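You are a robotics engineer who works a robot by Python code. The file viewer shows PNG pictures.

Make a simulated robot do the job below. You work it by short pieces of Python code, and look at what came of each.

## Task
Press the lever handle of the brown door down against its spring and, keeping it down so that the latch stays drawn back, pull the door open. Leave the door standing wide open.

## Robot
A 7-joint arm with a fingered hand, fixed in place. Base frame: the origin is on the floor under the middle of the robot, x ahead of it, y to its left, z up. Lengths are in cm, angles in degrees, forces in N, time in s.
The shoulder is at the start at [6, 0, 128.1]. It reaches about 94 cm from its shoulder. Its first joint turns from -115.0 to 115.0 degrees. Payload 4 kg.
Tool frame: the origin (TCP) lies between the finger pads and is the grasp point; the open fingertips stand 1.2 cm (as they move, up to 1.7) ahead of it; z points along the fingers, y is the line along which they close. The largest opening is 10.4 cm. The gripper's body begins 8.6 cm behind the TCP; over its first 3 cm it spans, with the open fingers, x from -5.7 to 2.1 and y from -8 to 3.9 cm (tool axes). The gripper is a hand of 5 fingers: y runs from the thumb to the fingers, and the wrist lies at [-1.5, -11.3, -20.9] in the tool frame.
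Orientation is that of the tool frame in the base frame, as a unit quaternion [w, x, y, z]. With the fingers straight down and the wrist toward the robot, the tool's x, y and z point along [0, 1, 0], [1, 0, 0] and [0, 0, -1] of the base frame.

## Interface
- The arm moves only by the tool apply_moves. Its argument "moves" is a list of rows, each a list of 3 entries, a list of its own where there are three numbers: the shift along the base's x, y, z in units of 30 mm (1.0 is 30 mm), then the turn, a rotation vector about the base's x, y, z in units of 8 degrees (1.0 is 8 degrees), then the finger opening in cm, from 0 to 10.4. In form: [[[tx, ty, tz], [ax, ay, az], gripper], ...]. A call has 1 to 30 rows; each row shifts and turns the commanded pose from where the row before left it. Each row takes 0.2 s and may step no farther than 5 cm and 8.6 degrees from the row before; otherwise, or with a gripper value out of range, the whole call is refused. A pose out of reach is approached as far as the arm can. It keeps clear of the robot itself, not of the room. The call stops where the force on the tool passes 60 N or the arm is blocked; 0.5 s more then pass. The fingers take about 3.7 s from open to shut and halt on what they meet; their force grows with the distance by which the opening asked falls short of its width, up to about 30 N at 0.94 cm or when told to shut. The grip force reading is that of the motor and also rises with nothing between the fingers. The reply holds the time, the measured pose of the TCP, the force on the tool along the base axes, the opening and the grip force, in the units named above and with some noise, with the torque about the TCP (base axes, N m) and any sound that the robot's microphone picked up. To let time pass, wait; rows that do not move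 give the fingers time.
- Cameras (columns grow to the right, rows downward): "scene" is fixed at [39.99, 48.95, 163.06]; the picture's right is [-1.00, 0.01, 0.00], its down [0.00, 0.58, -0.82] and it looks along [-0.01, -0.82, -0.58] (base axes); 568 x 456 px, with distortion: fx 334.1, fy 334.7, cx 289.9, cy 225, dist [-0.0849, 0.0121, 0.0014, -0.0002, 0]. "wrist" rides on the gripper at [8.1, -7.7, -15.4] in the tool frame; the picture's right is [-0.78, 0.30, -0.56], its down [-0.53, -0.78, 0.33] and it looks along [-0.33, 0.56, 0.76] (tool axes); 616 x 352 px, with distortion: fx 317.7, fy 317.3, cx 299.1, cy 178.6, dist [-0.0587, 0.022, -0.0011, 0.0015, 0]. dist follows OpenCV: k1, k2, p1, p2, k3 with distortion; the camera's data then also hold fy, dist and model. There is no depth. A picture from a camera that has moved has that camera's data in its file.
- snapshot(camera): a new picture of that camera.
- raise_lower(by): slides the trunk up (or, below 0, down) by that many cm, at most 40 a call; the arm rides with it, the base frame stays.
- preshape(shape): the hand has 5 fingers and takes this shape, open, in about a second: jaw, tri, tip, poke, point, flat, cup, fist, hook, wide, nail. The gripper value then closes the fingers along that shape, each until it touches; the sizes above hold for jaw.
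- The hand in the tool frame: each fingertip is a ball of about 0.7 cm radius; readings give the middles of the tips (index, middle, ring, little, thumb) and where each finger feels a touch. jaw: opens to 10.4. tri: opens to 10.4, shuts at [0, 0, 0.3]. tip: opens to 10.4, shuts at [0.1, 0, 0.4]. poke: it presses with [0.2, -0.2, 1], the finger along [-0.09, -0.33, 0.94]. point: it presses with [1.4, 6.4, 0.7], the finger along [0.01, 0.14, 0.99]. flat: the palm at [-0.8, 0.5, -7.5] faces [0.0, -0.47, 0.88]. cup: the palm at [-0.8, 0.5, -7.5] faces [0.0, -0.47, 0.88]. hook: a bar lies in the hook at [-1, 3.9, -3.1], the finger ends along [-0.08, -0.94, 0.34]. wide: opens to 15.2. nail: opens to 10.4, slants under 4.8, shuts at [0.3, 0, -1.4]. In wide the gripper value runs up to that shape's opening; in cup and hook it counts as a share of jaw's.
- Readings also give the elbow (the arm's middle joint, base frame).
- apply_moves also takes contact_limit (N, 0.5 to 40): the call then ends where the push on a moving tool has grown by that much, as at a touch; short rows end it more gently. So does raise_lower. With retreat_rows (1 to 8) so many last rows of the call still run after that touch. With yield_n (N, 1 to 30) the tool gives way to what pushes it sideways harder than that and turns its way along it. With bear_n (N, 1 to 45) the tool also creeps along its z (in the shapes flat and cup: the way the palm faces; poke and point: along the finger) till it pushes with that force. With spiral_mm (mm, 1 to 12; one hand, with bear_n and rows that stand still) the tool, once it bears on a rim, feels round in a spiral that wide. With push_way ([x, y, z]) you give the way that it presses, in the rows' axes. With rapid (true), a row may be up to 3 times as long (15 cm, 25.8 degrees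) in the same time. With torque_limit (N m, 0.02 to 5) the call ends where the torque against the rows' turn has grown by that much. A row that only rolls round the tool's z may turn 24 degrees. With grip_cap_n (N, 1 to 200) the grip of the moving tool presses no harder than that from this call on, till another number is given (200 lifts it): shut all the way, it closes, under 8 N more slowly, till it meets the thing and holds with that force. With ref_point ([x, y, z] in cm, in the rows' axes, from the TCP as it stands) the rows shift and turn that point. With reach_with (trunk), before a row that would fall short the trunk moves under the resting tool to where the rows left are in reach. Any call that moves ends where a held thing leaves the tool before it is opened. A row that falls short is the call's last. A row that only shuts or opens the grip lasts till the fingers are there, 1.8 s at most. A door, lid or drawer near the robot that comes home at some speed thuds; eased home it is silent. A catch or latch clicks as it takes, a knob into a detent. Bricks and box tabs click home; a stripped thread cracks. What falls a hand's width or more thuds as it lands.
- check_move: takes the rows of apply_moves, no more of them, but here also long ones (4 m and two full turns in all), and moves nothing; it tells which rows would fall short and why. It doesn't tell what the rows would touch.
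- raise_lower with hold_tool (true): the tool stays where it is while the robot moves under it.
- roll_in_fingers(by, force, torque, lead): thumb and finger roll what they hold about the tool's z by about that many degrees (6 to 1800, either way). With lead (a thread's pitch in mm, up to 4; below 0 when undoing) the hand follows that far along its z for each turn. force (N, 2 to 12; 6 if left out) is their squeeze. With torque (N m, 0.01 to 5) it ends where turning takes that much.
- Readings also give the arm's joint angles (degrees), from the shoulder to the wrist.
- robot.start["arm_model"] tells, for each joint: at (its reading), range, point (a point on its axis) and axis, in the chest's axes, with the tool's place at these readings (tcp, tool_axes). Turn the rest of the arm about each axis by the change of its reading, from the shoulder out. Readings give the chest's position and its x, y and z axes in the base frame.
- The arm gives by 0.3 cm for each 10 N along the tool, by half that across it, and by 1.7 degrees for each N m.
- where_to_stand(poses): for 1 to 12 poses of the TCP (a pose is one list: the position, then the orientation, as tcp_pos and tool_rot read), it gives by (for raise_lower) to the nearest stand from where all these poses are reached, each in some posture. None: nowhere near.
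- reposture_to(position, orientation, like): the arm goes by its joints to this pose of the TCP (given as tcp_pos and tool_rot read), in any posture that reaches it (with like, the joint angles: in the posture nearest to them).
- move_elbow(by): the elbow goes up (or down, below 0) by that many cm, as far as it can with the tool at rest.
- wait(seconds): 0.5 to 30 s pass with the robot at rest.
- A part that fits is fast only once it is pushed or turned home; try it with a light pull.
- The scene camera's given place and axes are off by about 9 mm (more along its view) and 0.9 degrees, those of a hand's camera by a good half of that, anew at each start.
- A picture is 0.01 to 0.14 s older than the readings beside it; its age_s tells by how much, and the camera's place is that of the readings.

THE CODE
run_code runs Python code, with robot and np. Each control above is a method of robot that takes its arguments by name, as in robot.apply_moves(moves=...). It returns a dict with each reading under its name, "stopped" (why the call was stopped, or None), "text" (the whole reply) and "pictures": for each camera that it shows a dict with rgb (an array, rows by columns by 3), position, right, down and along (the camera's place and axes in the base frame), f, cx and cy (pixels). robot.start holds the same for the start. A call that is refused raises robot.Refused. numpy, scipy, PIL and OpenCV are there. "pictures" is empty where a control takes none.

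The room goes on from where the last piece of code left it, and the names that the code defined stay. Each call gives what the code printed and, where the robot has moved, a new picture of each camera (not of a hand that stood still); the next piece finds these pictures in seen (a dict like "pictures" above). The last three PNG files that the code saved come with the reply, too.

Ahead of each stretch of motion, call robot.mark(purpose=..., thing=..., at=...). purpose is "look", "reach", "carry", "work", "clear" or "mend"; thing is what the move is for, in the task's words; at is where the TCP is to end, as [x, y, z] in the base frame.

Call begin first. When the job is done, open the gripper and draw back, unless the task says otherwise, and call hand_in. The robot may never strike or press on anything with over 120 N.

Request:
begin()

```text
The code runs in /workdir/runs/start0.
clock: 0.0
tcp_pos: [10.21, -38.6, 119.28]
tool_rot: [0.0, 0.707, 0.707, 0.0]
wrist_force: [0.1, 0.5, -0.3]
moment: [0.0, -0.05, 0.0]
width: 10.34
finger_force: 0.1
shape: jaw
fingertips: [[0.59, 5.81, 0.29], [-1.16, 5.94, 0.39], [-2.87, 5.89, -0.06], [-4.34, 5.67, -1.89], [0.02, -5.86, 0.19]]
joint angles: [99.3, 20.8, -0.9, 105.5, 40.3, 67.3, -120.8]
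elbow: [4.02, -12.36, 160.69]
trunk travel left (down, up): [-86.1, 12.9]
chest position: [-0.05, -0.11, 128.19]
chest axes: [[1.0, 0.0, 0.0001], [0.0, 1.0, 0.0006], [-0.0001, -0.0006, 1.0]]
at 0 s; pictures: scene, wrist
```

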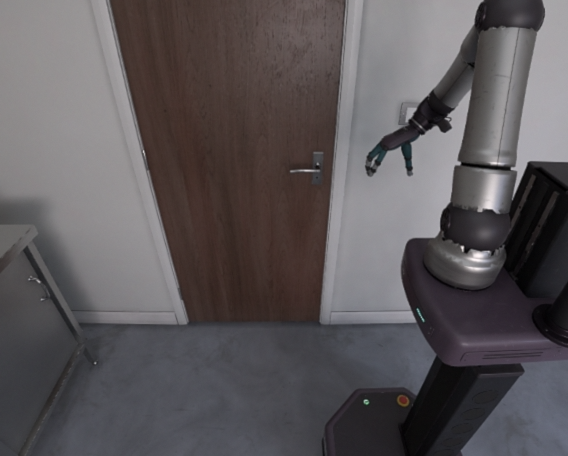

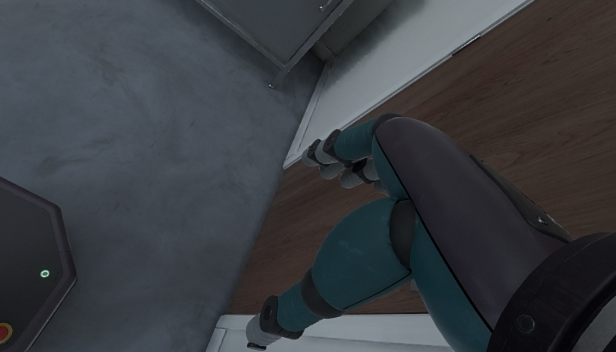

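```python
import cv2, json
from PIL import Image
s=robot.start
print(s.keys())
print(s['arm_model'])
for k,p in s['pictures'].items():
    print(k,{a:b for a,b in p.items() if a!='rgb'})
sc=s['pictures']['scene']; wr=s['pictures']['wrist']
Image.fromarray(sc['rgb']).resize((568*2,456*2),Image.LANCZOS).save('sc.png')
Image.fromarray(sc['rgb'][130:210,270:360]).resize((90*10,80*10),Image.BICUBIC).save('sch.png')
Image.fromarray(wr['rgb']).resize((616*2,352*2),Image.LANCZOS).save('wr.png')
```

```text
dict_keys(['stopped', 'text', 'clock', 'tcp_pos', 'tool_rot', 'wrist_force', 'moment', 'width', 'finger_force', 'shape', 'fingertips', 'joint angles', 'elbow', 'trunk travel left (down, up)', 'chest position', 'chest axes', 'pictures', 'arm_model'])
{'at': [99.32, 20.79, -0.91, 105.52, 40.3, 67.34, -120.8], 'range': [[-112.0, 112.0], [-18.0, 155.0], [-147.0, 147.0], [2.0, 152.0], [-164.0, 164.0], [-115.0, 115.0], [-172.0, 172.0]], 'point': [[6.02, 0.07, -9.99], [6.02, 0.08, 0.01], [5.42, -3.59, 9.83], [4.01, -12.16, 32.74], [2.38, -21.04, 26.11], [-1.09, -39.91, 12.03], [3.12, -39.92, 6.44]], 'axis': [[-0.0001, -0.0006, -1.0], [0.9868, -0.162, 0.0], [-0.0574, -0.3497, 0.9351], [0.9843, -0.1766, -0.0056], [-0.1457, -0.793, -0.5916], [0.686, -0.5118, 0.5171], [0.6017, -0.0005, -0.7987]], 'slides': [False, False, False, False, False, False, False], 'tcp': [10.26, -38.43, -8.89], 'tool_axes': [[0.0, 1.0, -0.0006], [1.0, 0.0, -0.0001], [-0.0001, -0.0006, -1.0]]}
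scene {'position': array([ 39.99,  48.95, 163.06]), 'right': array([-1.    ,  0.0073,  0.    ]), 'down': array([ 0.0042,  0.5772, -0.8166]), 'along': array([-0.0059, -0.8165, -0.5773]), 'f': 334.1, 'cx': 289.9, 'cy': 225.0, 'fy': 334.7, 'dist': array([-0.0849,  0.0121,  0.0014, -0.0002,  0.    ]), 'model': 'radial', 'age_s': 0.057}
wrist {'position': array([  2.47, -30.47, 134.74]), 'right': array([ 0.2971, -0.7765,  0.5556]), 'down': array([-0.7767, -0.5351, -0.3324]), 'along': array([ 0.5554, -0.3328, -0.7621]), 'f': 317.7, 'cx': 299.1, 'cy': 178.6, 'fy': 317.3, 'dist': array([-0.0587,  0.022 , -0.0011,  0.0015,  0.    ]), 'model': 'radial', 'age_s': 0.055}
at 0 s; pictures: sc.png, sch.png, wr.png
```

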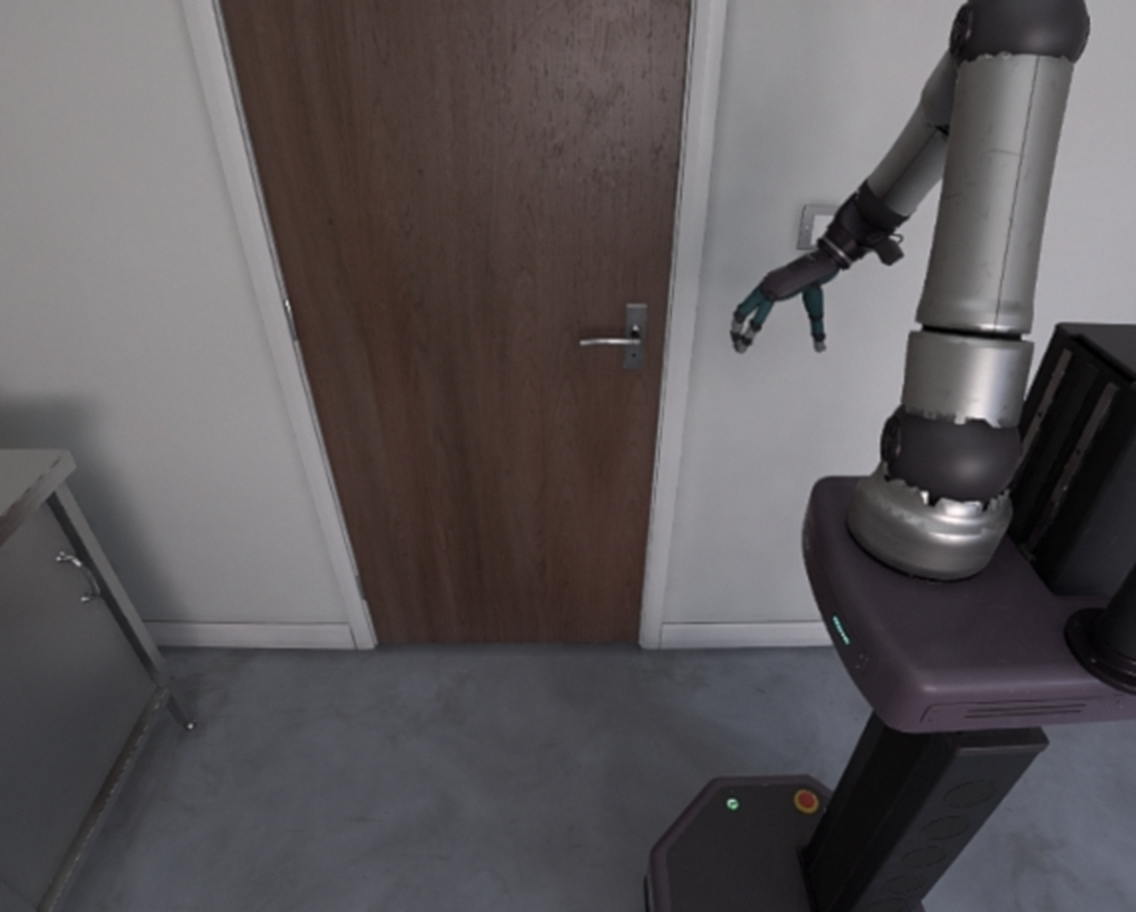

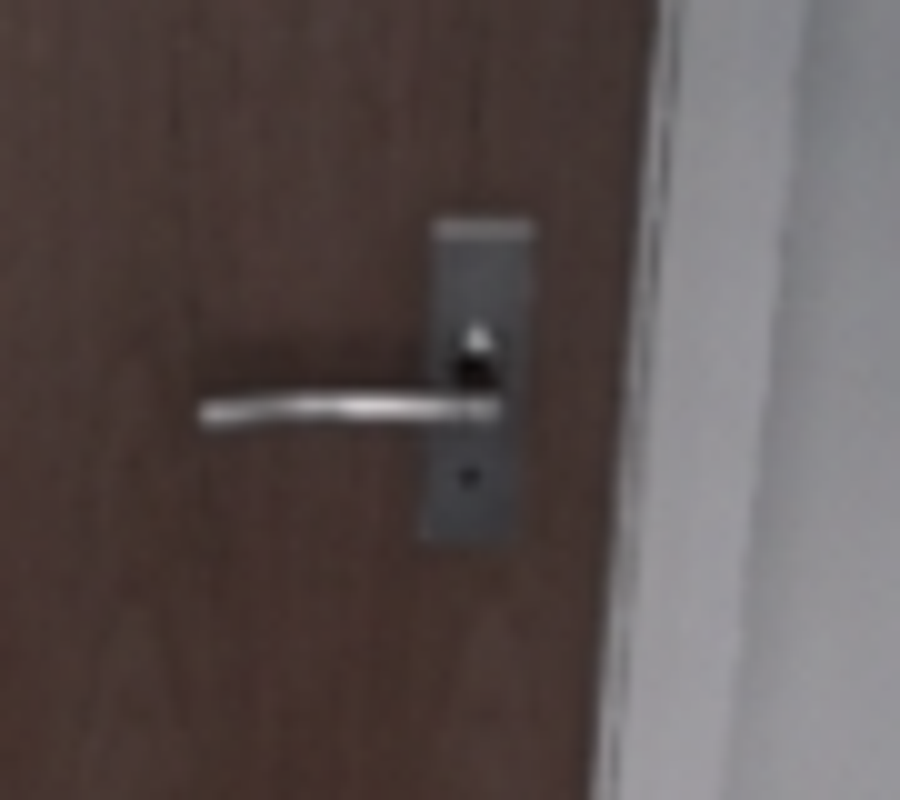

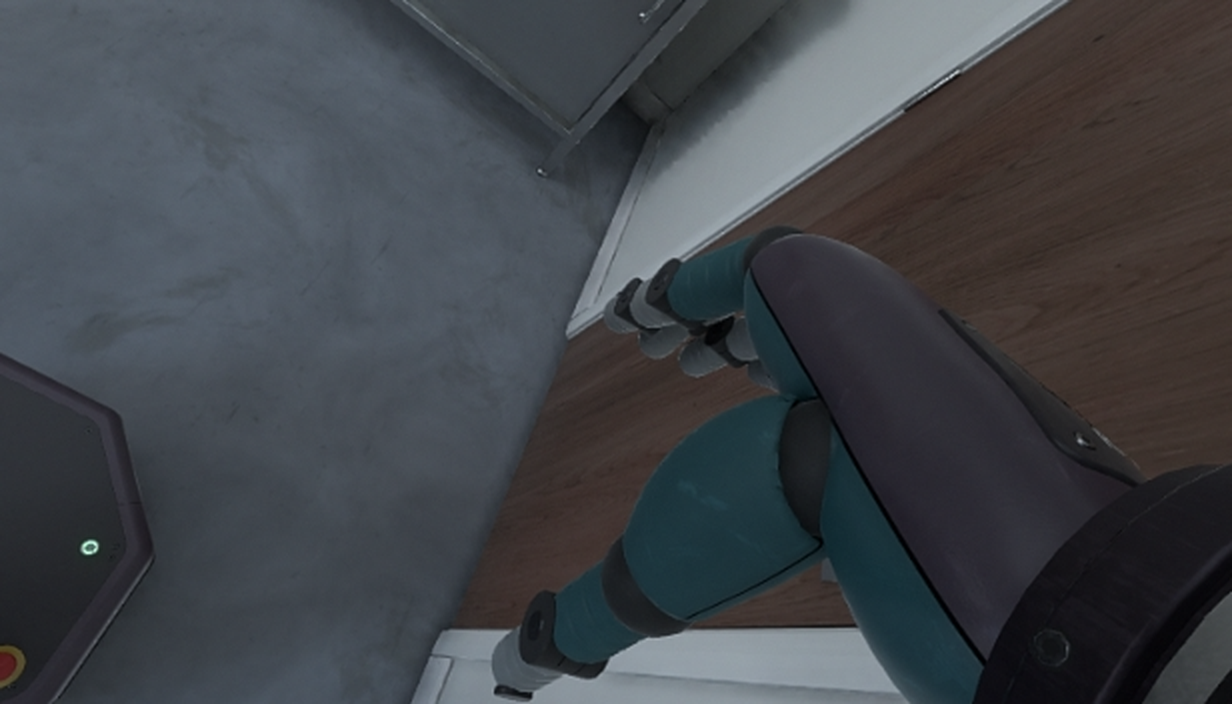

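```python
from scipy.spatial.transform import Rotation as R
np.set_printoptions(precision=2,suppress=True)
def ray(p,u,v):
    K=np.array([[p['f'],0,p['cx']],[0,p['fy'],p['cy']],[0,0,1]])
    x,y=cv2.undistortPointsIter(np.array([[[u,v]]],float),K,np.array(p['dist']),None,None,(3,50,1e-9))[0,0]
    d=x*np.array(p['right'])+y*np.array(p['down'])+np.array(p['along'])
    return np.array(p['position']),d/np.linalg.norm(d)
def onplane(p,u,v,ax,val):
    o,d=ray(p,u,v); return o+d*(val-o[ax])/d[ax]
def proj(p,P):
    P=np.atleast_2d(P).astype(float)-p['position']
    c=np.stack([P@p['right'],P@p['down'],P@p['along']],1)
    K=np.array([[p['f'],0,p['cx']],[0,p['fy'],p['cy']],[0,0,1]])
    return cv2.projectPoints(c,np.zeros(3),np.zeros(3),K,np.array(p['dist']))[0][:,0]
def tri(*rays):
    A=np.zeros((3,3));b=np.zeros(3)
    for o,d in rays:
        M=np.eye(3)-np.outer(d,d);A+=M;b+=M@o
    P=np.linalg.solve(A,b)
    return P,[round(float(np.linalg.norm(np.cross(P-o,d))),2) for o,d in rays]
for n,uv in dict(bl=(188.5,322.5),br=(319.5,321.5),fl=(187,324.5),fr=(321,324.5),fr2=(329,324.5),sk=(400,323.5),skl=(100,323),leg=(95,364)).items():
    print(n,onplane(sc,*uv,2,0))
for n,uv in dict(bl=(284,169),br=(223,314),leg=(271,87)).items():
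    print(n,onplane(wr,*uv,2,0))
print('hinge top',tri(ray(sc,143.3,150),ray(wr,480,36)))
print('hinge bot',tri(ray(sc,148,170),ray(wr,452.5,55)))
print('leg',tri(ray(sc,95,363),ray(wr,271,86)))
for y in (-65,-70,-75,-80):
    print(y,onplane(sc,317.2,170.5,1,y),onplane(sc,289.6,171,1,y),onplane(sc,317.4,163.7,1,y))
def tool(r):
    q=r['tool_rot'];return np.array(r['tcp_pos']),R.from_quat([q[1],q[2],q[3],q[0]])
P,Rt=tool(s)
ft=P+Rt.apply(s['fingertips'])
print(proj(sc,ft),proj(wr,ft))
def crop(p,x0,y0,x1,y1,k,name,pts=None,gain=1):
    im=cv2.resize(np.clip(p['rgb'][y0:y1,x0:x1]*float(gain),0,255).astype(np.uint8),None,fx=k,fy=k,interpolation=cv2.INTER_CUBIC)
    if pts is not None:
        for u,v in pts: cv2.circle(im,(int((u-x0+.5)*k),int((v-y0+.5)*k)),3,(255,0,0),-1)
    Image.fromarray(im).save(name)
crop(sc,350,110,450,190,10,'a.png',proj(sc,ft),1.4)
crop(sc,120,130,220,340,5,'b.png',None,1.4)
crop(sc,290,270,380,340,10,'c.png',None,1.4)
```

```text
bl [100.39 -80.23   0.  ]
br [ 21.18 -80.88   0.  ]
fl [100.96 -78.74   0.  ]
fr [ 20.46 -78.64   0.  ]
fr2 [ 15.66 -78.58   0.  ]
sk [-27.43 -78.44   0.  ]
skl [155.43 -78.9    0.  ]
leg [145.96 -51.12   0.  ]
bl [100.22 -78.88   0.  ]
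br [ 21.41 -79.07   0.  ]
leg [144.56 -50.91   0.  ]
hinge top (array([ 99.27, -78.78, 109.93]), [0.75, 0.75])
hinge bot (array([ 99.43, -78.91, 100.95]), [0.61, 0.61])
leg (array([145.29, -50.85,   0.61]), [0.55, 0.55])
-65 [ 28.9 -65.  107.5] [ 39.28 -65.   107.31] [ 28.95 -65.   110.28]
-70 [ 28.41 -70.   105.06] [ 39.25 -70.   104.86] [ 28.47 -70.   107.96]
-75 [ 27.93 -75.   102.62] [ 39.22 -75.   102.42] [ 27.98 -75.   105.65]
-80 [ 27.44 -80.   100.18] [ 39.18 -80.    99.97] [ 27.5  -80.   103.33]
[[370.03 175.82]
 [368.33 173.42]
 [367.54 169.49]
 [368.06 161.79]
 [408.77 174.83]] [[315.39 160.54]
 [333.58 173.22]
 [354.85 184.37]
 [387.54 189.64]
 [262.55 339.5 ]]
at 0 s; pictures: a.png, b.png, c.png
```

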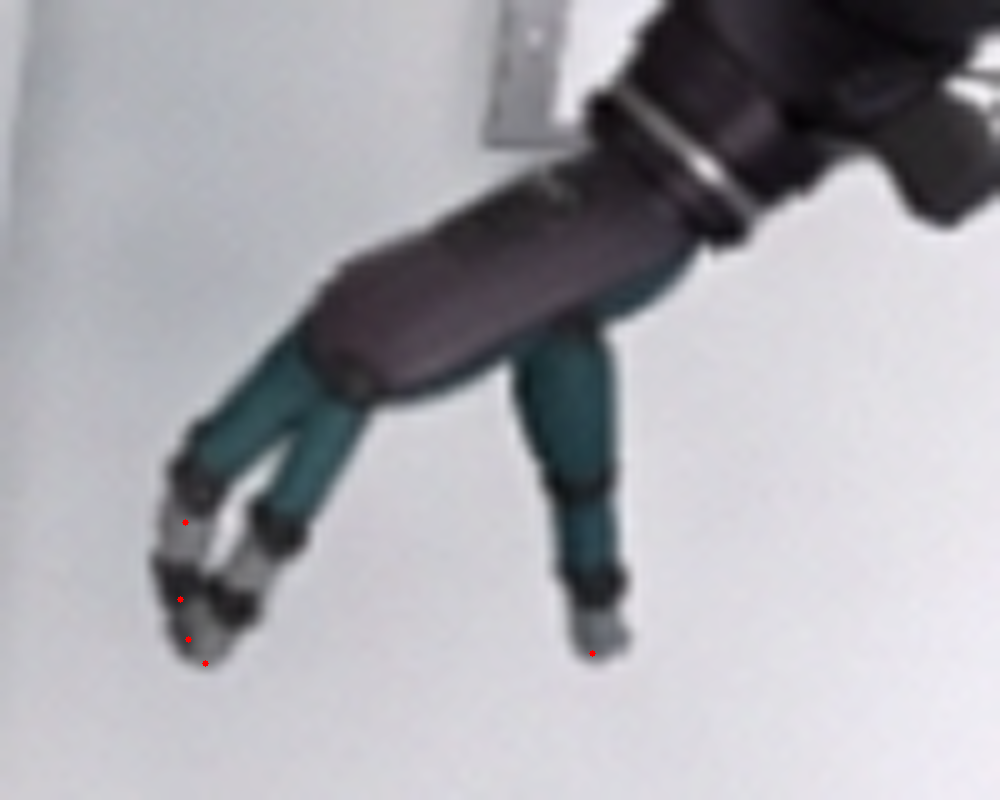

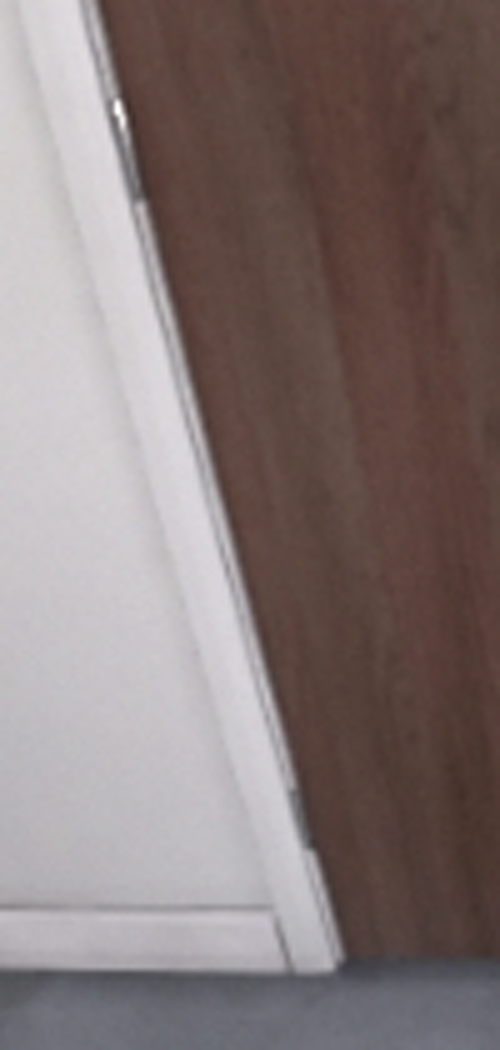

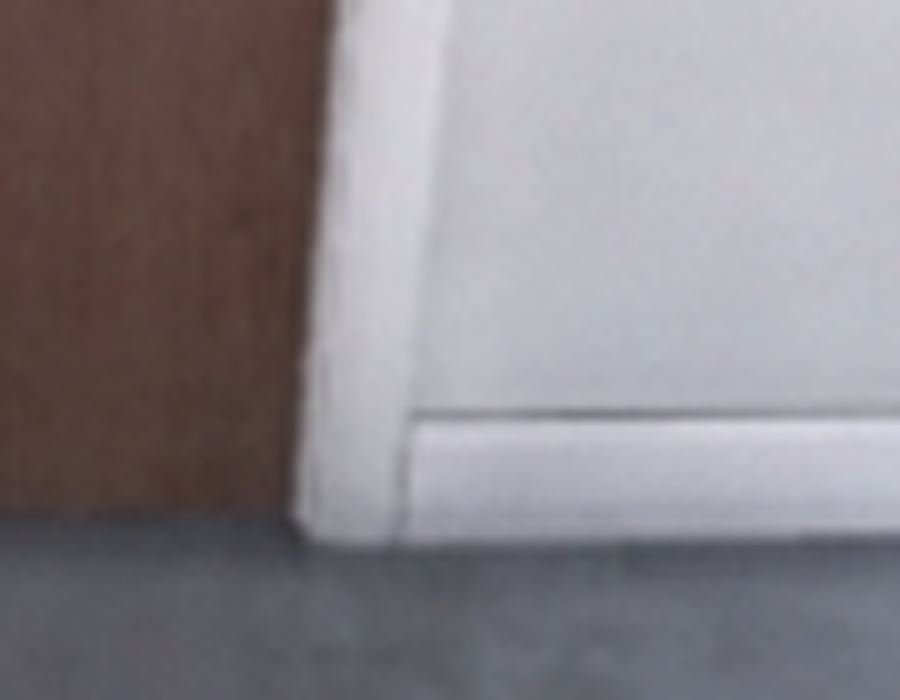

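```python
from scipy.optimize import least_squares
am=s['arm_model']
def fk(q,chest=np.array(s['chest position'])):
    Rm=np.eye(3);t=np.zeros(3);pts=[]
    for i in range(7):
        p=np.array(am['point'][i]);a=np.array(am['axis'][i]);a=a/np.linalg.norm(a)
        pts.append(Rm@p+t+chest)
        Ri=R.from_rotvec(a*np.radians(q[i]-am['at'][i])).as_matrix()
        t=Rm@(p-Ri@p)+t;Rm=Rm@Ri
    return Rm@np.array(am['tcp'])+t+chest,R.from_matrix(Rm@np.array(am['tool_axes']).T),np.array(pts)
def quat(Rr):
    x,y,z,w=Rr.as_quat();return [w,x,y,z]
def rows_from(poses,start,g):
    out=[];P0,R0=start
    for i,(P1,R1) in enumerate(poses):
        gi=g[i] if hasattr(g,'__len__') else g
        out.append([list(map(float,(P1-P0)/3)),list(map(float,np.degrees((R1*R0.inv()).as_rotvec())/8)),float(gi)])
        P0,R0=P1,R1
    return out
def interp(a,b,n):
    rv=(b[1]*a[1].inv()).as_rotvec()
    return [(a[0]+(b[0]-a[0])*t,R.from_rotvec(rv*t)*a[1]) for t in np.arange(1,n+1)/n]
def Rg(al):
    a=np.radians(al)
    return R.from_matrix(np.array([[1,0,0],[0,-np.cos(a),np.sin(a)],[0,-np.sin(a),-np.cos(a)]]).T)
def about(pose,c,rv):
    Q=R.from_rotvec(np.radians(rv));return c+Q.apply(pose[0]-c),Q*pose[1]
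HK=np.array([-1,3.9,-3.1]);piv=np.array([28,-73.7,103.2]);hinge=np.array([99.7,-78.9,0])
for al in (5,20):
    G=(piv+[7.3,0,0]-Rg(al).apply(HK),Rg(al))
    pre=(G[0]+[0,10,10],G[1])
    poses=interp(tool(s),pre,4)+[G]+[about(G,piv,[0,a,0]) for a in (20,40)]
    D=poses[-1]
    poses+=[about(D,hinge,[0,0,-t]) for t in range(5,61,5)]
    r=robot.check_move(moves=rows_from(poses,tool(s),10.4))
    print(al,G[0],r['text'])
```

```text
5 [ 36.3  -70.09  99.77] would fall short: row 15, 16, 17, 18, 19 (row 15: joint 6 at its end (1 is at the shoulder); short by 3.7 cm and 3.0 degrees; no clear posture reaches the last pose from here; with reach_with the robot looks for a place from which the rows are in reach)
fingertips at the last pose, as now bent (base frame): [[68.9, -19.3, 94.9], [68.1, -18.2, 95.9], [67.6, -17.3, 97.3], [67.9, -17.1, 99.7], [78.4, -12.6, 94.6]]
20 [ 36.3  -71.1   98.95] would fall short: row 15, 16, 17, 18, 19 (row 15: joint 6 at its end (1 is at the shoulder); short by 1.8 cm and 2.0 degrees; no clear posture reaches the last pose from here; with reach_with the robot looks for a place from which the rows are in reach)
fingertips at the last pose, as now bent (base frame): [[68.4, -20.1, 95.5], [67.6, -19.0, 96.5], [67.2, -18.0, 97.9], [67.9, -17.5, 100.2], [76.5, -12.0, 92.8]]
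at 0 s; pictures: scene, wrist
```

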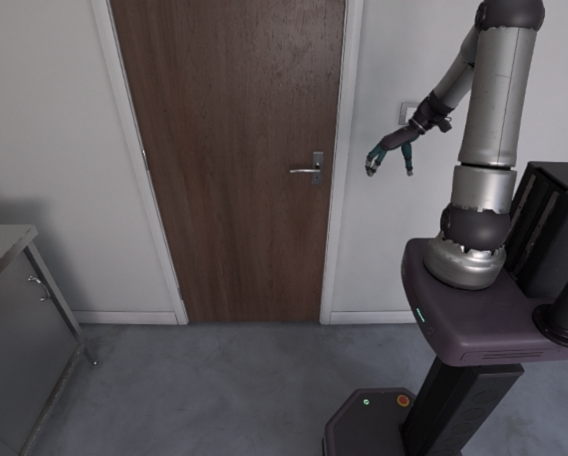

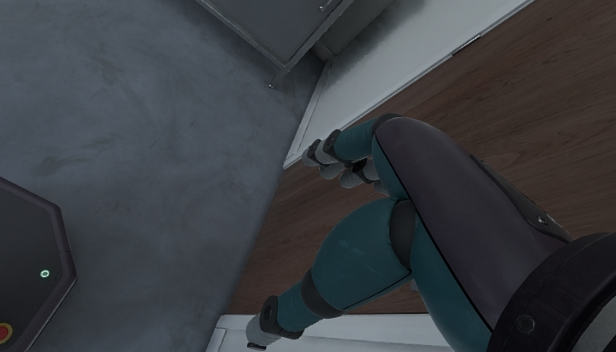

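```python
WR=np.array([-1.5,-11.3,-20.9]);AX=np.array([0,.6017,.7987])
def segd(a,b,p):
    t=np.clip((p-a)@(b-a)/((b-a)@(b-a)),0,1);return np.linalg.norm(a+t*(b-a)-p)
def elbows(W,S,sw):
    d=W-S;L=np.linalg.norm(d)
    if L>70:return None
    e=d/L;up=np.array([0,0,1.])-e*e[2];up/=np.linalg.norm(up);le=np.cross(up,e)
    return (S+W)/2+np.sqrt(35**2-L*L/4)*(np.cos(np.radians(sw))*up+np.sin(np.radians(sw))*le)
def U(t):t=np.radians(t);return np.array([-np.cos(t),np.sin(t),0])
def N(t):t=np.radians(t);return np.array([np.sin(t),np.cos(t),0])
for sz in (128.1,140):
  S=np.array([6,0,sz])
  for al in (0,15,28):
    G=(piv+[7.3,0,0]-Rg(al).apply(HK),Rg(al))
    for lv in (0,35):
        o=[]
        for t in (0,20,30,35,40,45,50):
            p=about(about(G,piv,[0,lv,0]),hinge,[0,0,-t]);W=p[0]+p[1].apply(WR);E=elbows(W,S,0)
            if E is None:o.append(f'{t}:far');continue
            b=np.degrees(np.arccos((W-E)@p[1].apply(AX)/35))
            o.append(f'{t}: L{np.linalg.norm(W-S):.0f} b{b:.0f} c{segd(E[:2],W[:2],(hinge+79*U(t))[:2]):.0f}')
        print(sz,al,lv,' | '.join(o))
```

```text
128.1 0 0 0: L66 b33 c25 | 20: L55 b43 c24 | 30: L56 b56 c21 | 35: L58 b64 c18 | 40: L61 b73 c15 | 45: L65 b84 c11 | 50: L70 b103 c8
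128.1 0 35 0:far | 20: L65 b79 c27 | 30: L66 b92 c21 | 35: L68 b102 c17 | 40:far | 45:far | 50:far
128.1 15 0 0: L63 b22 c28 | 20: L54 b50 c28 | 30: L57 b65 c24 | 35: L60 b74 c21 | 40: L64 b84 c17 | 45: L68 b97 c14 | 50:far
128.1 15 35 0: L67 b48 c32 | 20: L62 b74 c29 | 30: L65 b89 c23 | 35: L67 b100 c20 | 40:far | 45:far | 50:far
128.1 28 0 0: L62 b30 c30 | 20: L55 b60 c30 | 30: L58 b75 c25 | 35: L62 b83 c22 | 40: L66 b94 c19 | 45:far | 50:far
128.1 28 35 0: L65 b45 c32 | 20: L60 b74 c31 | 30: L63 b89 c25 | 35: L67 b99 c22 | 40:far | 45:far | 50:far
140 0 0 0: L68 b30 c25 | 20: L58 b38 c24 | 30: L59 b51 c21 | 35: L61 b58 c18 | 40: L64 b68 c15 | 45: L68 b80 c11 | 50:far
140 0 35 0:far | 20: L68 b78 c27 | 30: L70 b96 c21 | 35:far | 40:far | 45:far | 50:far
140 15 0 0: L66 b22 c28 | 20: L58 b49 c28 | 30: L61 b62 c24 | 35: L63 b71 c21 | 40: L67 b82 c17 | 45:far | 50:far
140 15 35 0:far | 20: L66 b73 c29 | 30: L69 b91 c23 | 35:far | 40:far | 45:far | 50:far
140 28 0 0: L66 b31 c30 | 20: L59 b60 c30 | 30: L63 b73 c25 | 35: L66 b83 c22 | 40: L69 b96 c19 | 45:far | 50:far
140 28 35 0: L70 b43 c32 | 20: L65 b74 c31 | 30: L68 b91 c25 | 35:far | 40:far | 45:far | 50:far
at 0 s; pictures: none, as the robot has not moved
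```

```python
robot.mark(purpose="reach",thing="lever handle of the brown door",at=[36.3,-71.1,99.0])
r=robot.preshape(shape="hook");print(r['text'])
a=robot.snapshot(camera='scene');b=robot.snapshot(camera='wrist')
sc1=a['pictures']['scene'];wr1=b['pictures']['wrist']
P,Rt=tool(r)
crop(sc1,350,110,450,190,10,'a.png',proj(sc1,P+Rt.apply(r['fingertips']+[list(HK)])),1.4)
pts=[]
for off in ([0,0,0],[0,-3,-9],[0,-10,-12]):
    for dx in np.arange(-7,4.1,1):
        pts.append(P+Rt.apply(HK+Rg(20).inv().apply(np.array(off)+[dx,0,0])))
crop(wr1,0,0,616,352,2,'b.png',proj(wr1,np.array(pts)),1.4)
```

```text
clock: 1.6
tcp_pos: [10.19, -38.58, 119.25]
tool_rot: [-0.001, 0.707, 0.707, 0.001]
wrist_force: [-0.6, -0.4, -0.3]
moment: [0.02, 0.01, 0.01]
width: 4.0
finger_force: 0.1
shape: hook
fingertips: [[0.8, 3.3, -1.56], [-0.94, 3.9, -0.84], [-2.96, 3.4, -1.29], [-4.68, 2.44, -2.75], [4.92, 4.89, -4.25]]
joint angles: [99.3, 20.8, -0.9, 105.6, 40.3, 67.3, -120.8]
elbow: [4.02, -12.36, 160.69]
trunk travel left (down, up): [-86.1, 12.9]
chest position: [-0.05, -0.11, 128.19]
chest axes: [[1.0, 0.0, 0.0002], [0.0, 1.0, 0.0006], [-0.0002, -0.0006, 1.0]]
at 2 s; pictures: scene, wrist, a.png, b.png
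```

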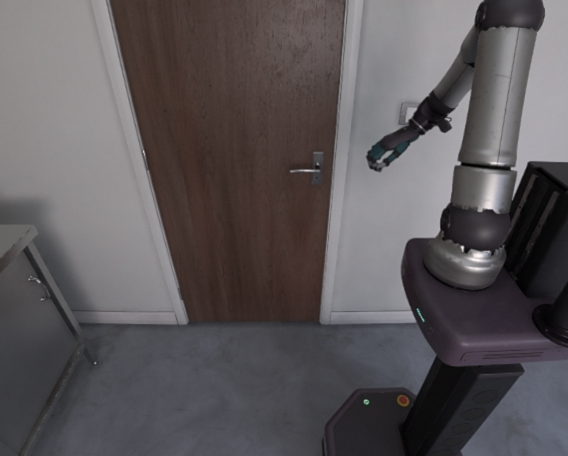

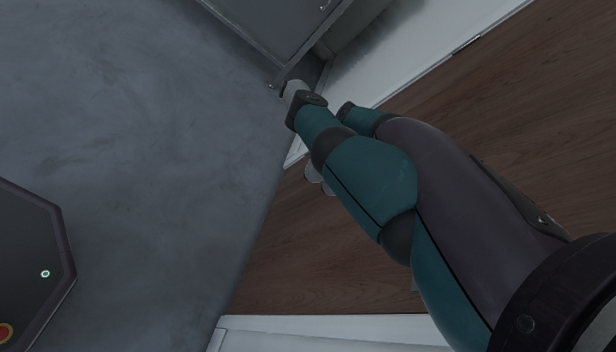

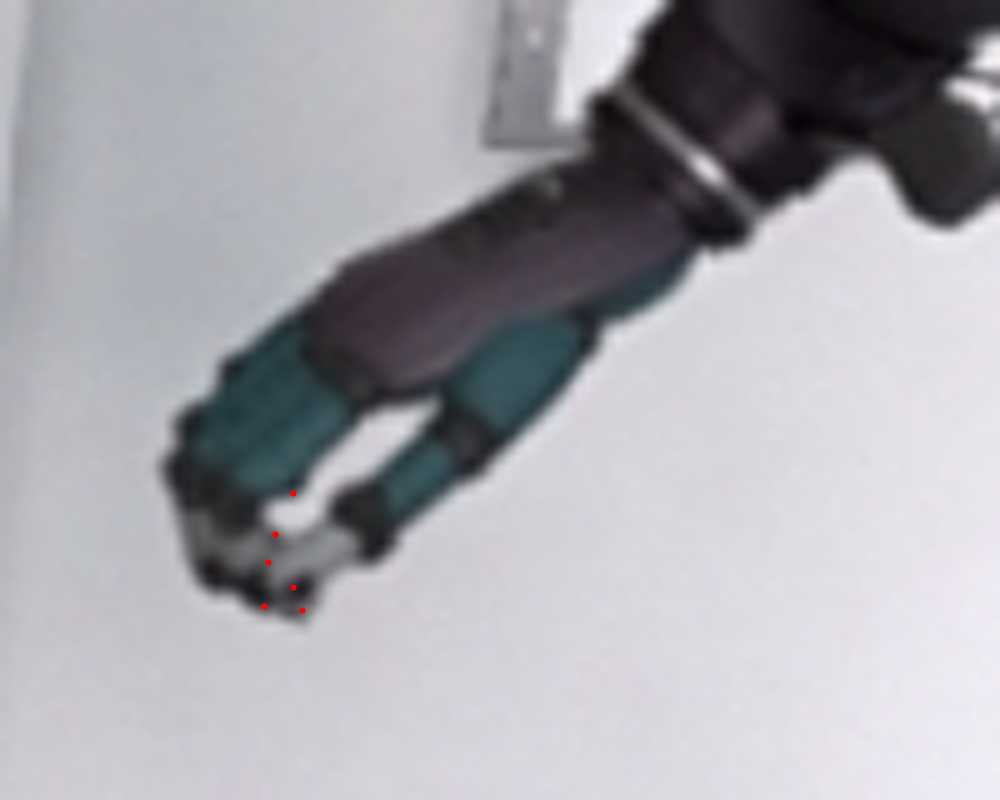

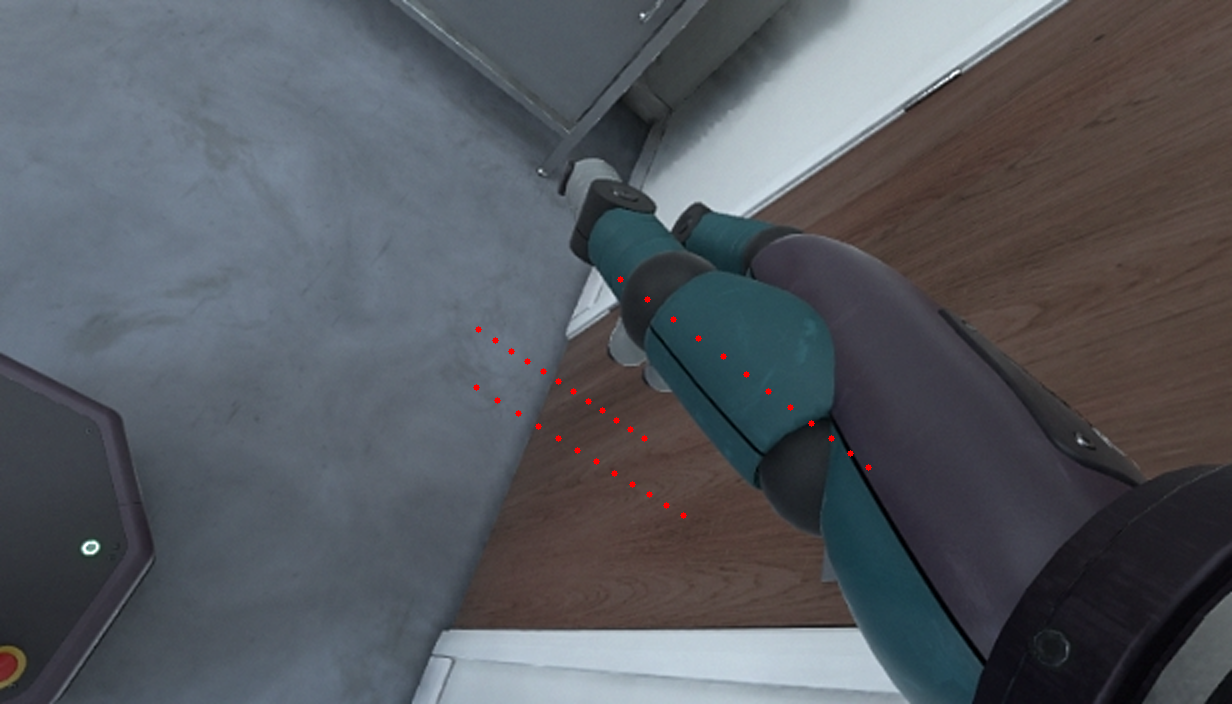

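```python
def ease(n,k=0.25):
    t=(np.arange(n)+.5)/n;v=np.minimum(1,np.minimum(t,1-t)/k*0.8+0.2);return np.cumsum(v)/v.sum()
def interp_e(a,b,n):
    rv=(b[1]*a[1].inv()).as_rotvec()
    return [(a[0]+(b[0]-a[0])*t,R.from_rotvec(rv*t)*a[1]) for t in ease(n)]
RG=R.from_euler('z',12,degrees=True)*Rg(25)
G=(piv+[7.3,0,0]-RG.apply(HK),RG)
pre=(G[0]+[0,3,9],RG)
cur=tool(r)
rows=rows_from(interp_e(cur,pre,15),cur,10.4)
print(robot.check_move(moves=rows)['text'])
robot.mark(purpose="reach",thing="lever handle of the brown door",at=list(map(float,pre[0])))
r=robot.apply_moves(moves=rows);print(r['text']);cmd=pre
wr2=robot.snapshot(camera='wrist')['pictures']['wrist'];sc2=robot.snapshot(camera='scene')['pictures']['scene']
crop(wr2,150,60,400,300,4,'a.png',proj(wr2,np.array([piv,piv+[11.3,0,0],piv+[0,-5.8,0]])),1.5)
P,Rt=tool(r)
crop(sc2,270,110,360,195,10,'b.png',proj(sc2,P+Rt.apply(r['fingertips'])),1.5)
```

```text
every row is in reach
fingertips at the last pose, as now bent (base frame): [[37.1, -70.5, 110.6], [35.5, -71.6, 110.1], [33.5, -71.4, 110.3], [31.4, -70.3, 111.3], [41.2, -69.9, 113.5]]
clock: 5.3
tcp_pos: [35.99, -68.46, 107.62]
tool_rot: [0.215, 0.971, 0.102, 0.022]
wrist_force: [0.1, 0.1, 0.0]
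moment: [0.01, -0.01, -0.01]
width: 3.97
finger_force: 0.1
shape: hook
fingertips: [[0.85, 3.27, -1.64], [-1.01, 3.72, -1.05], [-2.75, 3.04, -1.6], [-4.53, 2.22, -3.11], [4.89, 4.87, -4.08]]
joint angles: [40.4, 67.3, -41.2, 74.1, 164.0, 12.1, -123.2]
elbow: [30.43, -20.63, 141.7]
joints allow a turn about the tool's z of: [100.0, -110.0]
trunk travel left (down, up): [-86.1, 12.9]
chest position: [0.15, -0.09, 128.11]
chest axes: [[1.0, 0.0001, -0.0011], [-0.0001, 1.0, 0.0013], [0.0011, -0.0013, 1.0]]
at 5 s; pictures: scene, wrist, a.png, b.png
```

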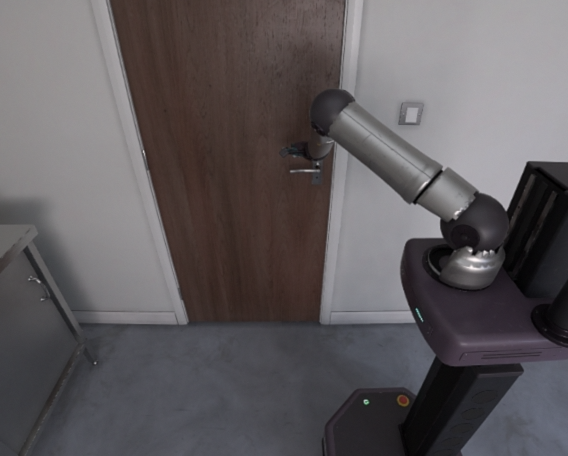

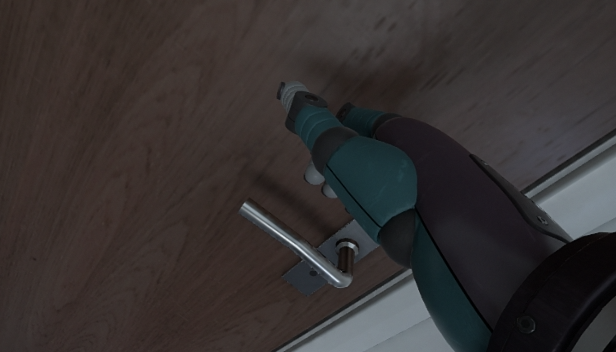

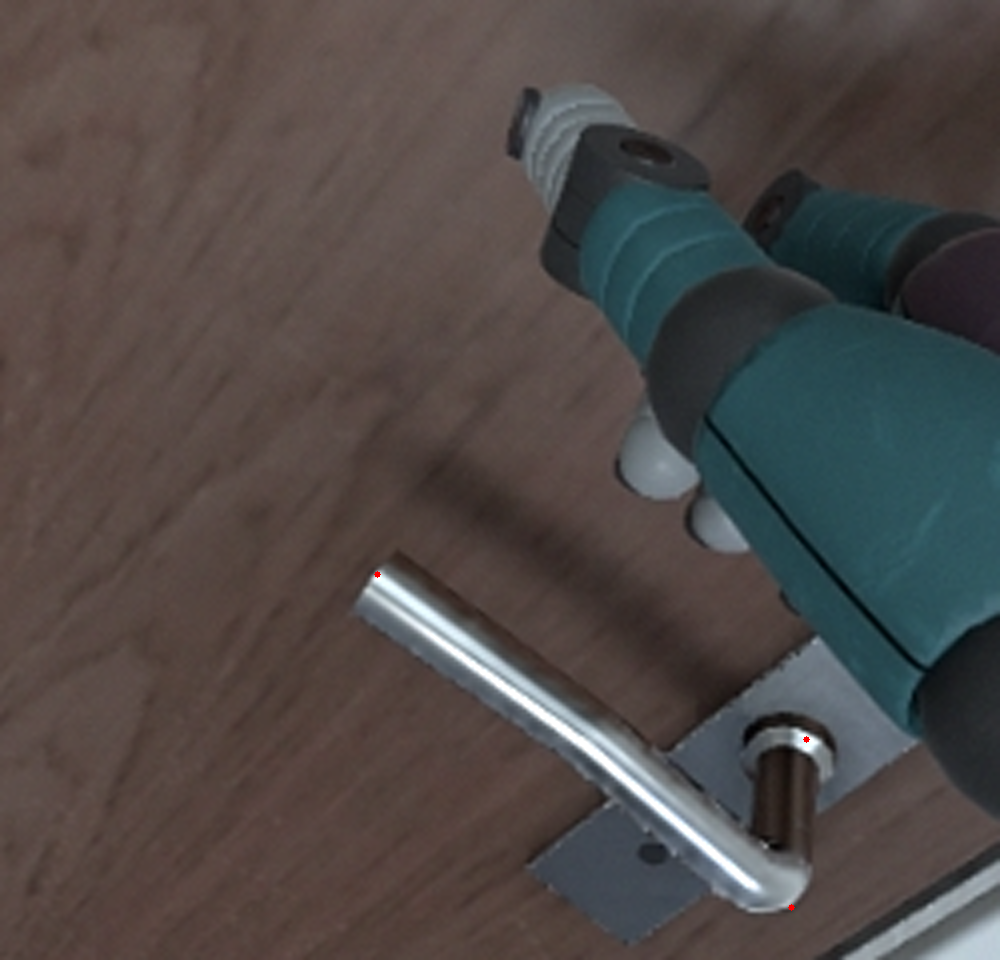

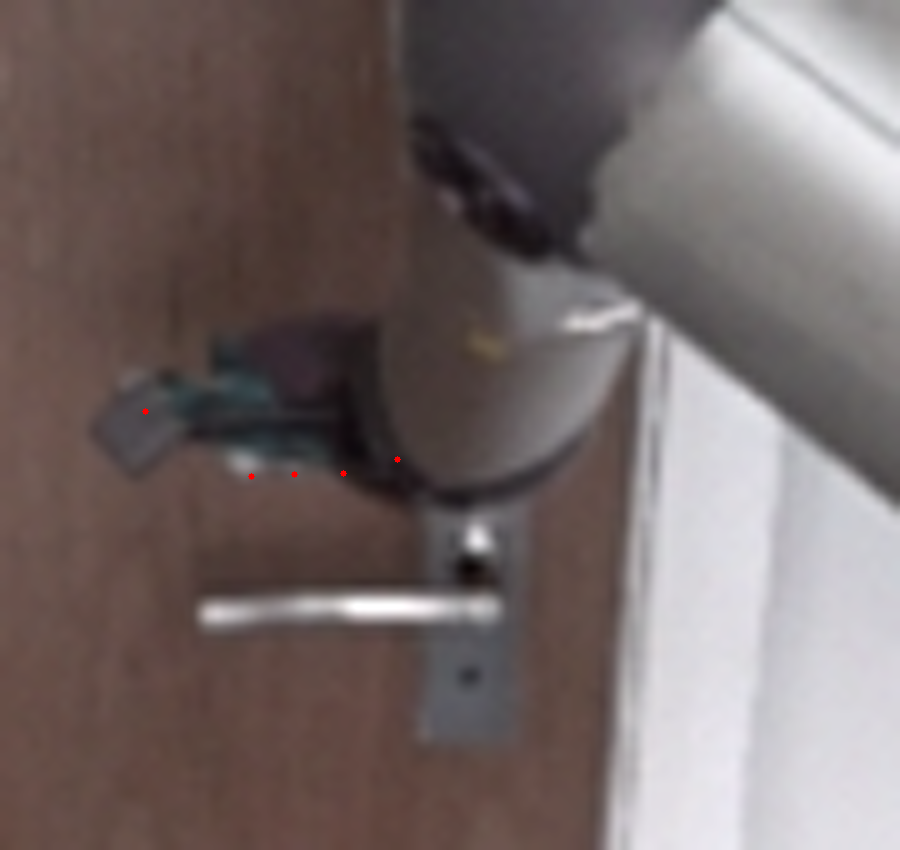

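```python
print(wr2['position'])
Wp=dict(tip=(243.75,205),elb=(344.5,279.5),rose=(346.7,247.5),key=(312.7,272.7),c1=(281.5,276.5),c2=(307,296),mid=(297,244.5))
Sp=dict(tip=(289.5,170.9),elb=(317.4,170.6),rose=(317.1,164.3),key=(316.4,177.1),c1=(311.3,184),c2=(321.3,184))
for off in ((0,0),(.5,1.6),(1,1.6)):
    print(off)
    for k in Sp: print(' ',k,tri(ray(sc,Sp[k][0]+off[0],Sp[k][1]+off[1]),ray(wr2,*Wp[k])))
for y in (-73,-74,-75):
    print(y,[onplane(wr2,*Wp[k],1,y) for k in ('tip','mid','elb')])
for y in (-78,-79,-80):
    print(y,[onplane(wr2,*Wp[k],1,y) for k in ('rose','key','c1','c2')])
print(proj(wr2,P+Rt.apply(r['fingertips'])))
crop(wr2,260,70,400,220,6,'a.png',proj(wr2,P+Rt.apply(r['fingertips'])),1.5)
crop(wr1,380,250,460,330,10,'b.png',None,1.8)
crop(wr2,220,180,420,352,5,'c.png',None,1.8)
```

```text
[ 41.19 -53.45 118.59]
(0, 0)
  tip (array([ 39.25, -73.46, 103.22]), [0.02, 0.02])
  elb (array([ 27.83, -75.12, 102.51]), [0.0, 0.0])
  rose (array([ 27.72, -79.98, 102.68]), [0.37, 0.37])
  key (array([ 27.69, -80.1 ,  96.9 ]), [0.1, 0.1])
  c1 (array([ 29.76, -79.91,  93.72]), [0.04, 0.04])
  c2 (array([ 25.39, -80.61,  93.21]), [0.17, 0.17])
(0.5, 1.6)
  tip (array([ 39.01, -76.03, 101.24]), [0.04, 0.04])
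  elb (array([ 27.43, -75.85, 101.69]), [0.26, 0.26])
  rose (array([ 27.31, -80.87, 101.82]), [0.08, 0.08])
  key (array([ 27.21, -81.22,  95.76]), [0.12, 0.12])
  c1 (array([ 29.29, -81.21,  92.35]), [0.12, 0.12])
  c2 (array([ 24.89, -81.63,  92.05]), [0.03, 0.03])
(1, 1.6)
  tip (array([ 38.89, -76.32, 101.06]), [0.06, 0.06])
  elb (array([ 27.2 , -76.21, 101.47]), [0.21, 0.21])
  rose (array([ 27.05, -81.36, 101.56]), [0.11, 0.11])
  key (array([ 26.99, -81.62,  95.5 ]), [0.06, 0.06])
  c1 (array([ 29.1 , -81.55,  92.1 ]), [0.04, 0.04])
  c2 (array([ 24.67, -81.96,  91.8 ]), [0.04, 0.04])
-73 [array([ 39.27, -73.  , 103.59]), array([ 34.07, -73.  , 103.85]), array([ 29.14, -73.  , 104.09])]
-74 [array([ 39.17, -74.  , 102.82]), array([ 33.7 , -74.  , 103.09]), array([ 28.52, -74.  , 103.35])]
-75 [array([ 39.08, -75.  , 102.05]), array([ 33.34, -75.  , 102.34]), array([ 27.91, -75.  , 102.61])]
-78 [array([ 28.77, -78.  , 103.5 ]), array([ 28.79, -78.  ,  98.52]), array([ 30.61, -78.  ,  95.48]), array([ 26.97, -78.  ,  95.49])]
-79 [array([ 28.26, -79.  , 102.88]), array([ 28.29, -79.  ,  97.7 ]), array([ 30.18, -79.  ,  94.54]), array([ 26.39, -79.  ,  94.55])]
-80 [array([ 27.76, -80.  , 102.27]), array([ 27.78, -80.  ,  96.88]), array([ 29.74, -80.  ,  93.6 ]), array([ 25.82, -80.  ,  93.61])]
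[[317.48 179.63]
 [335.54 192.54]
 [358.52 212.52]
 [393.71 231.9 ]
 [295.68 100.98]]
at 5 s; pictures: a.png, b.png, c.png
```

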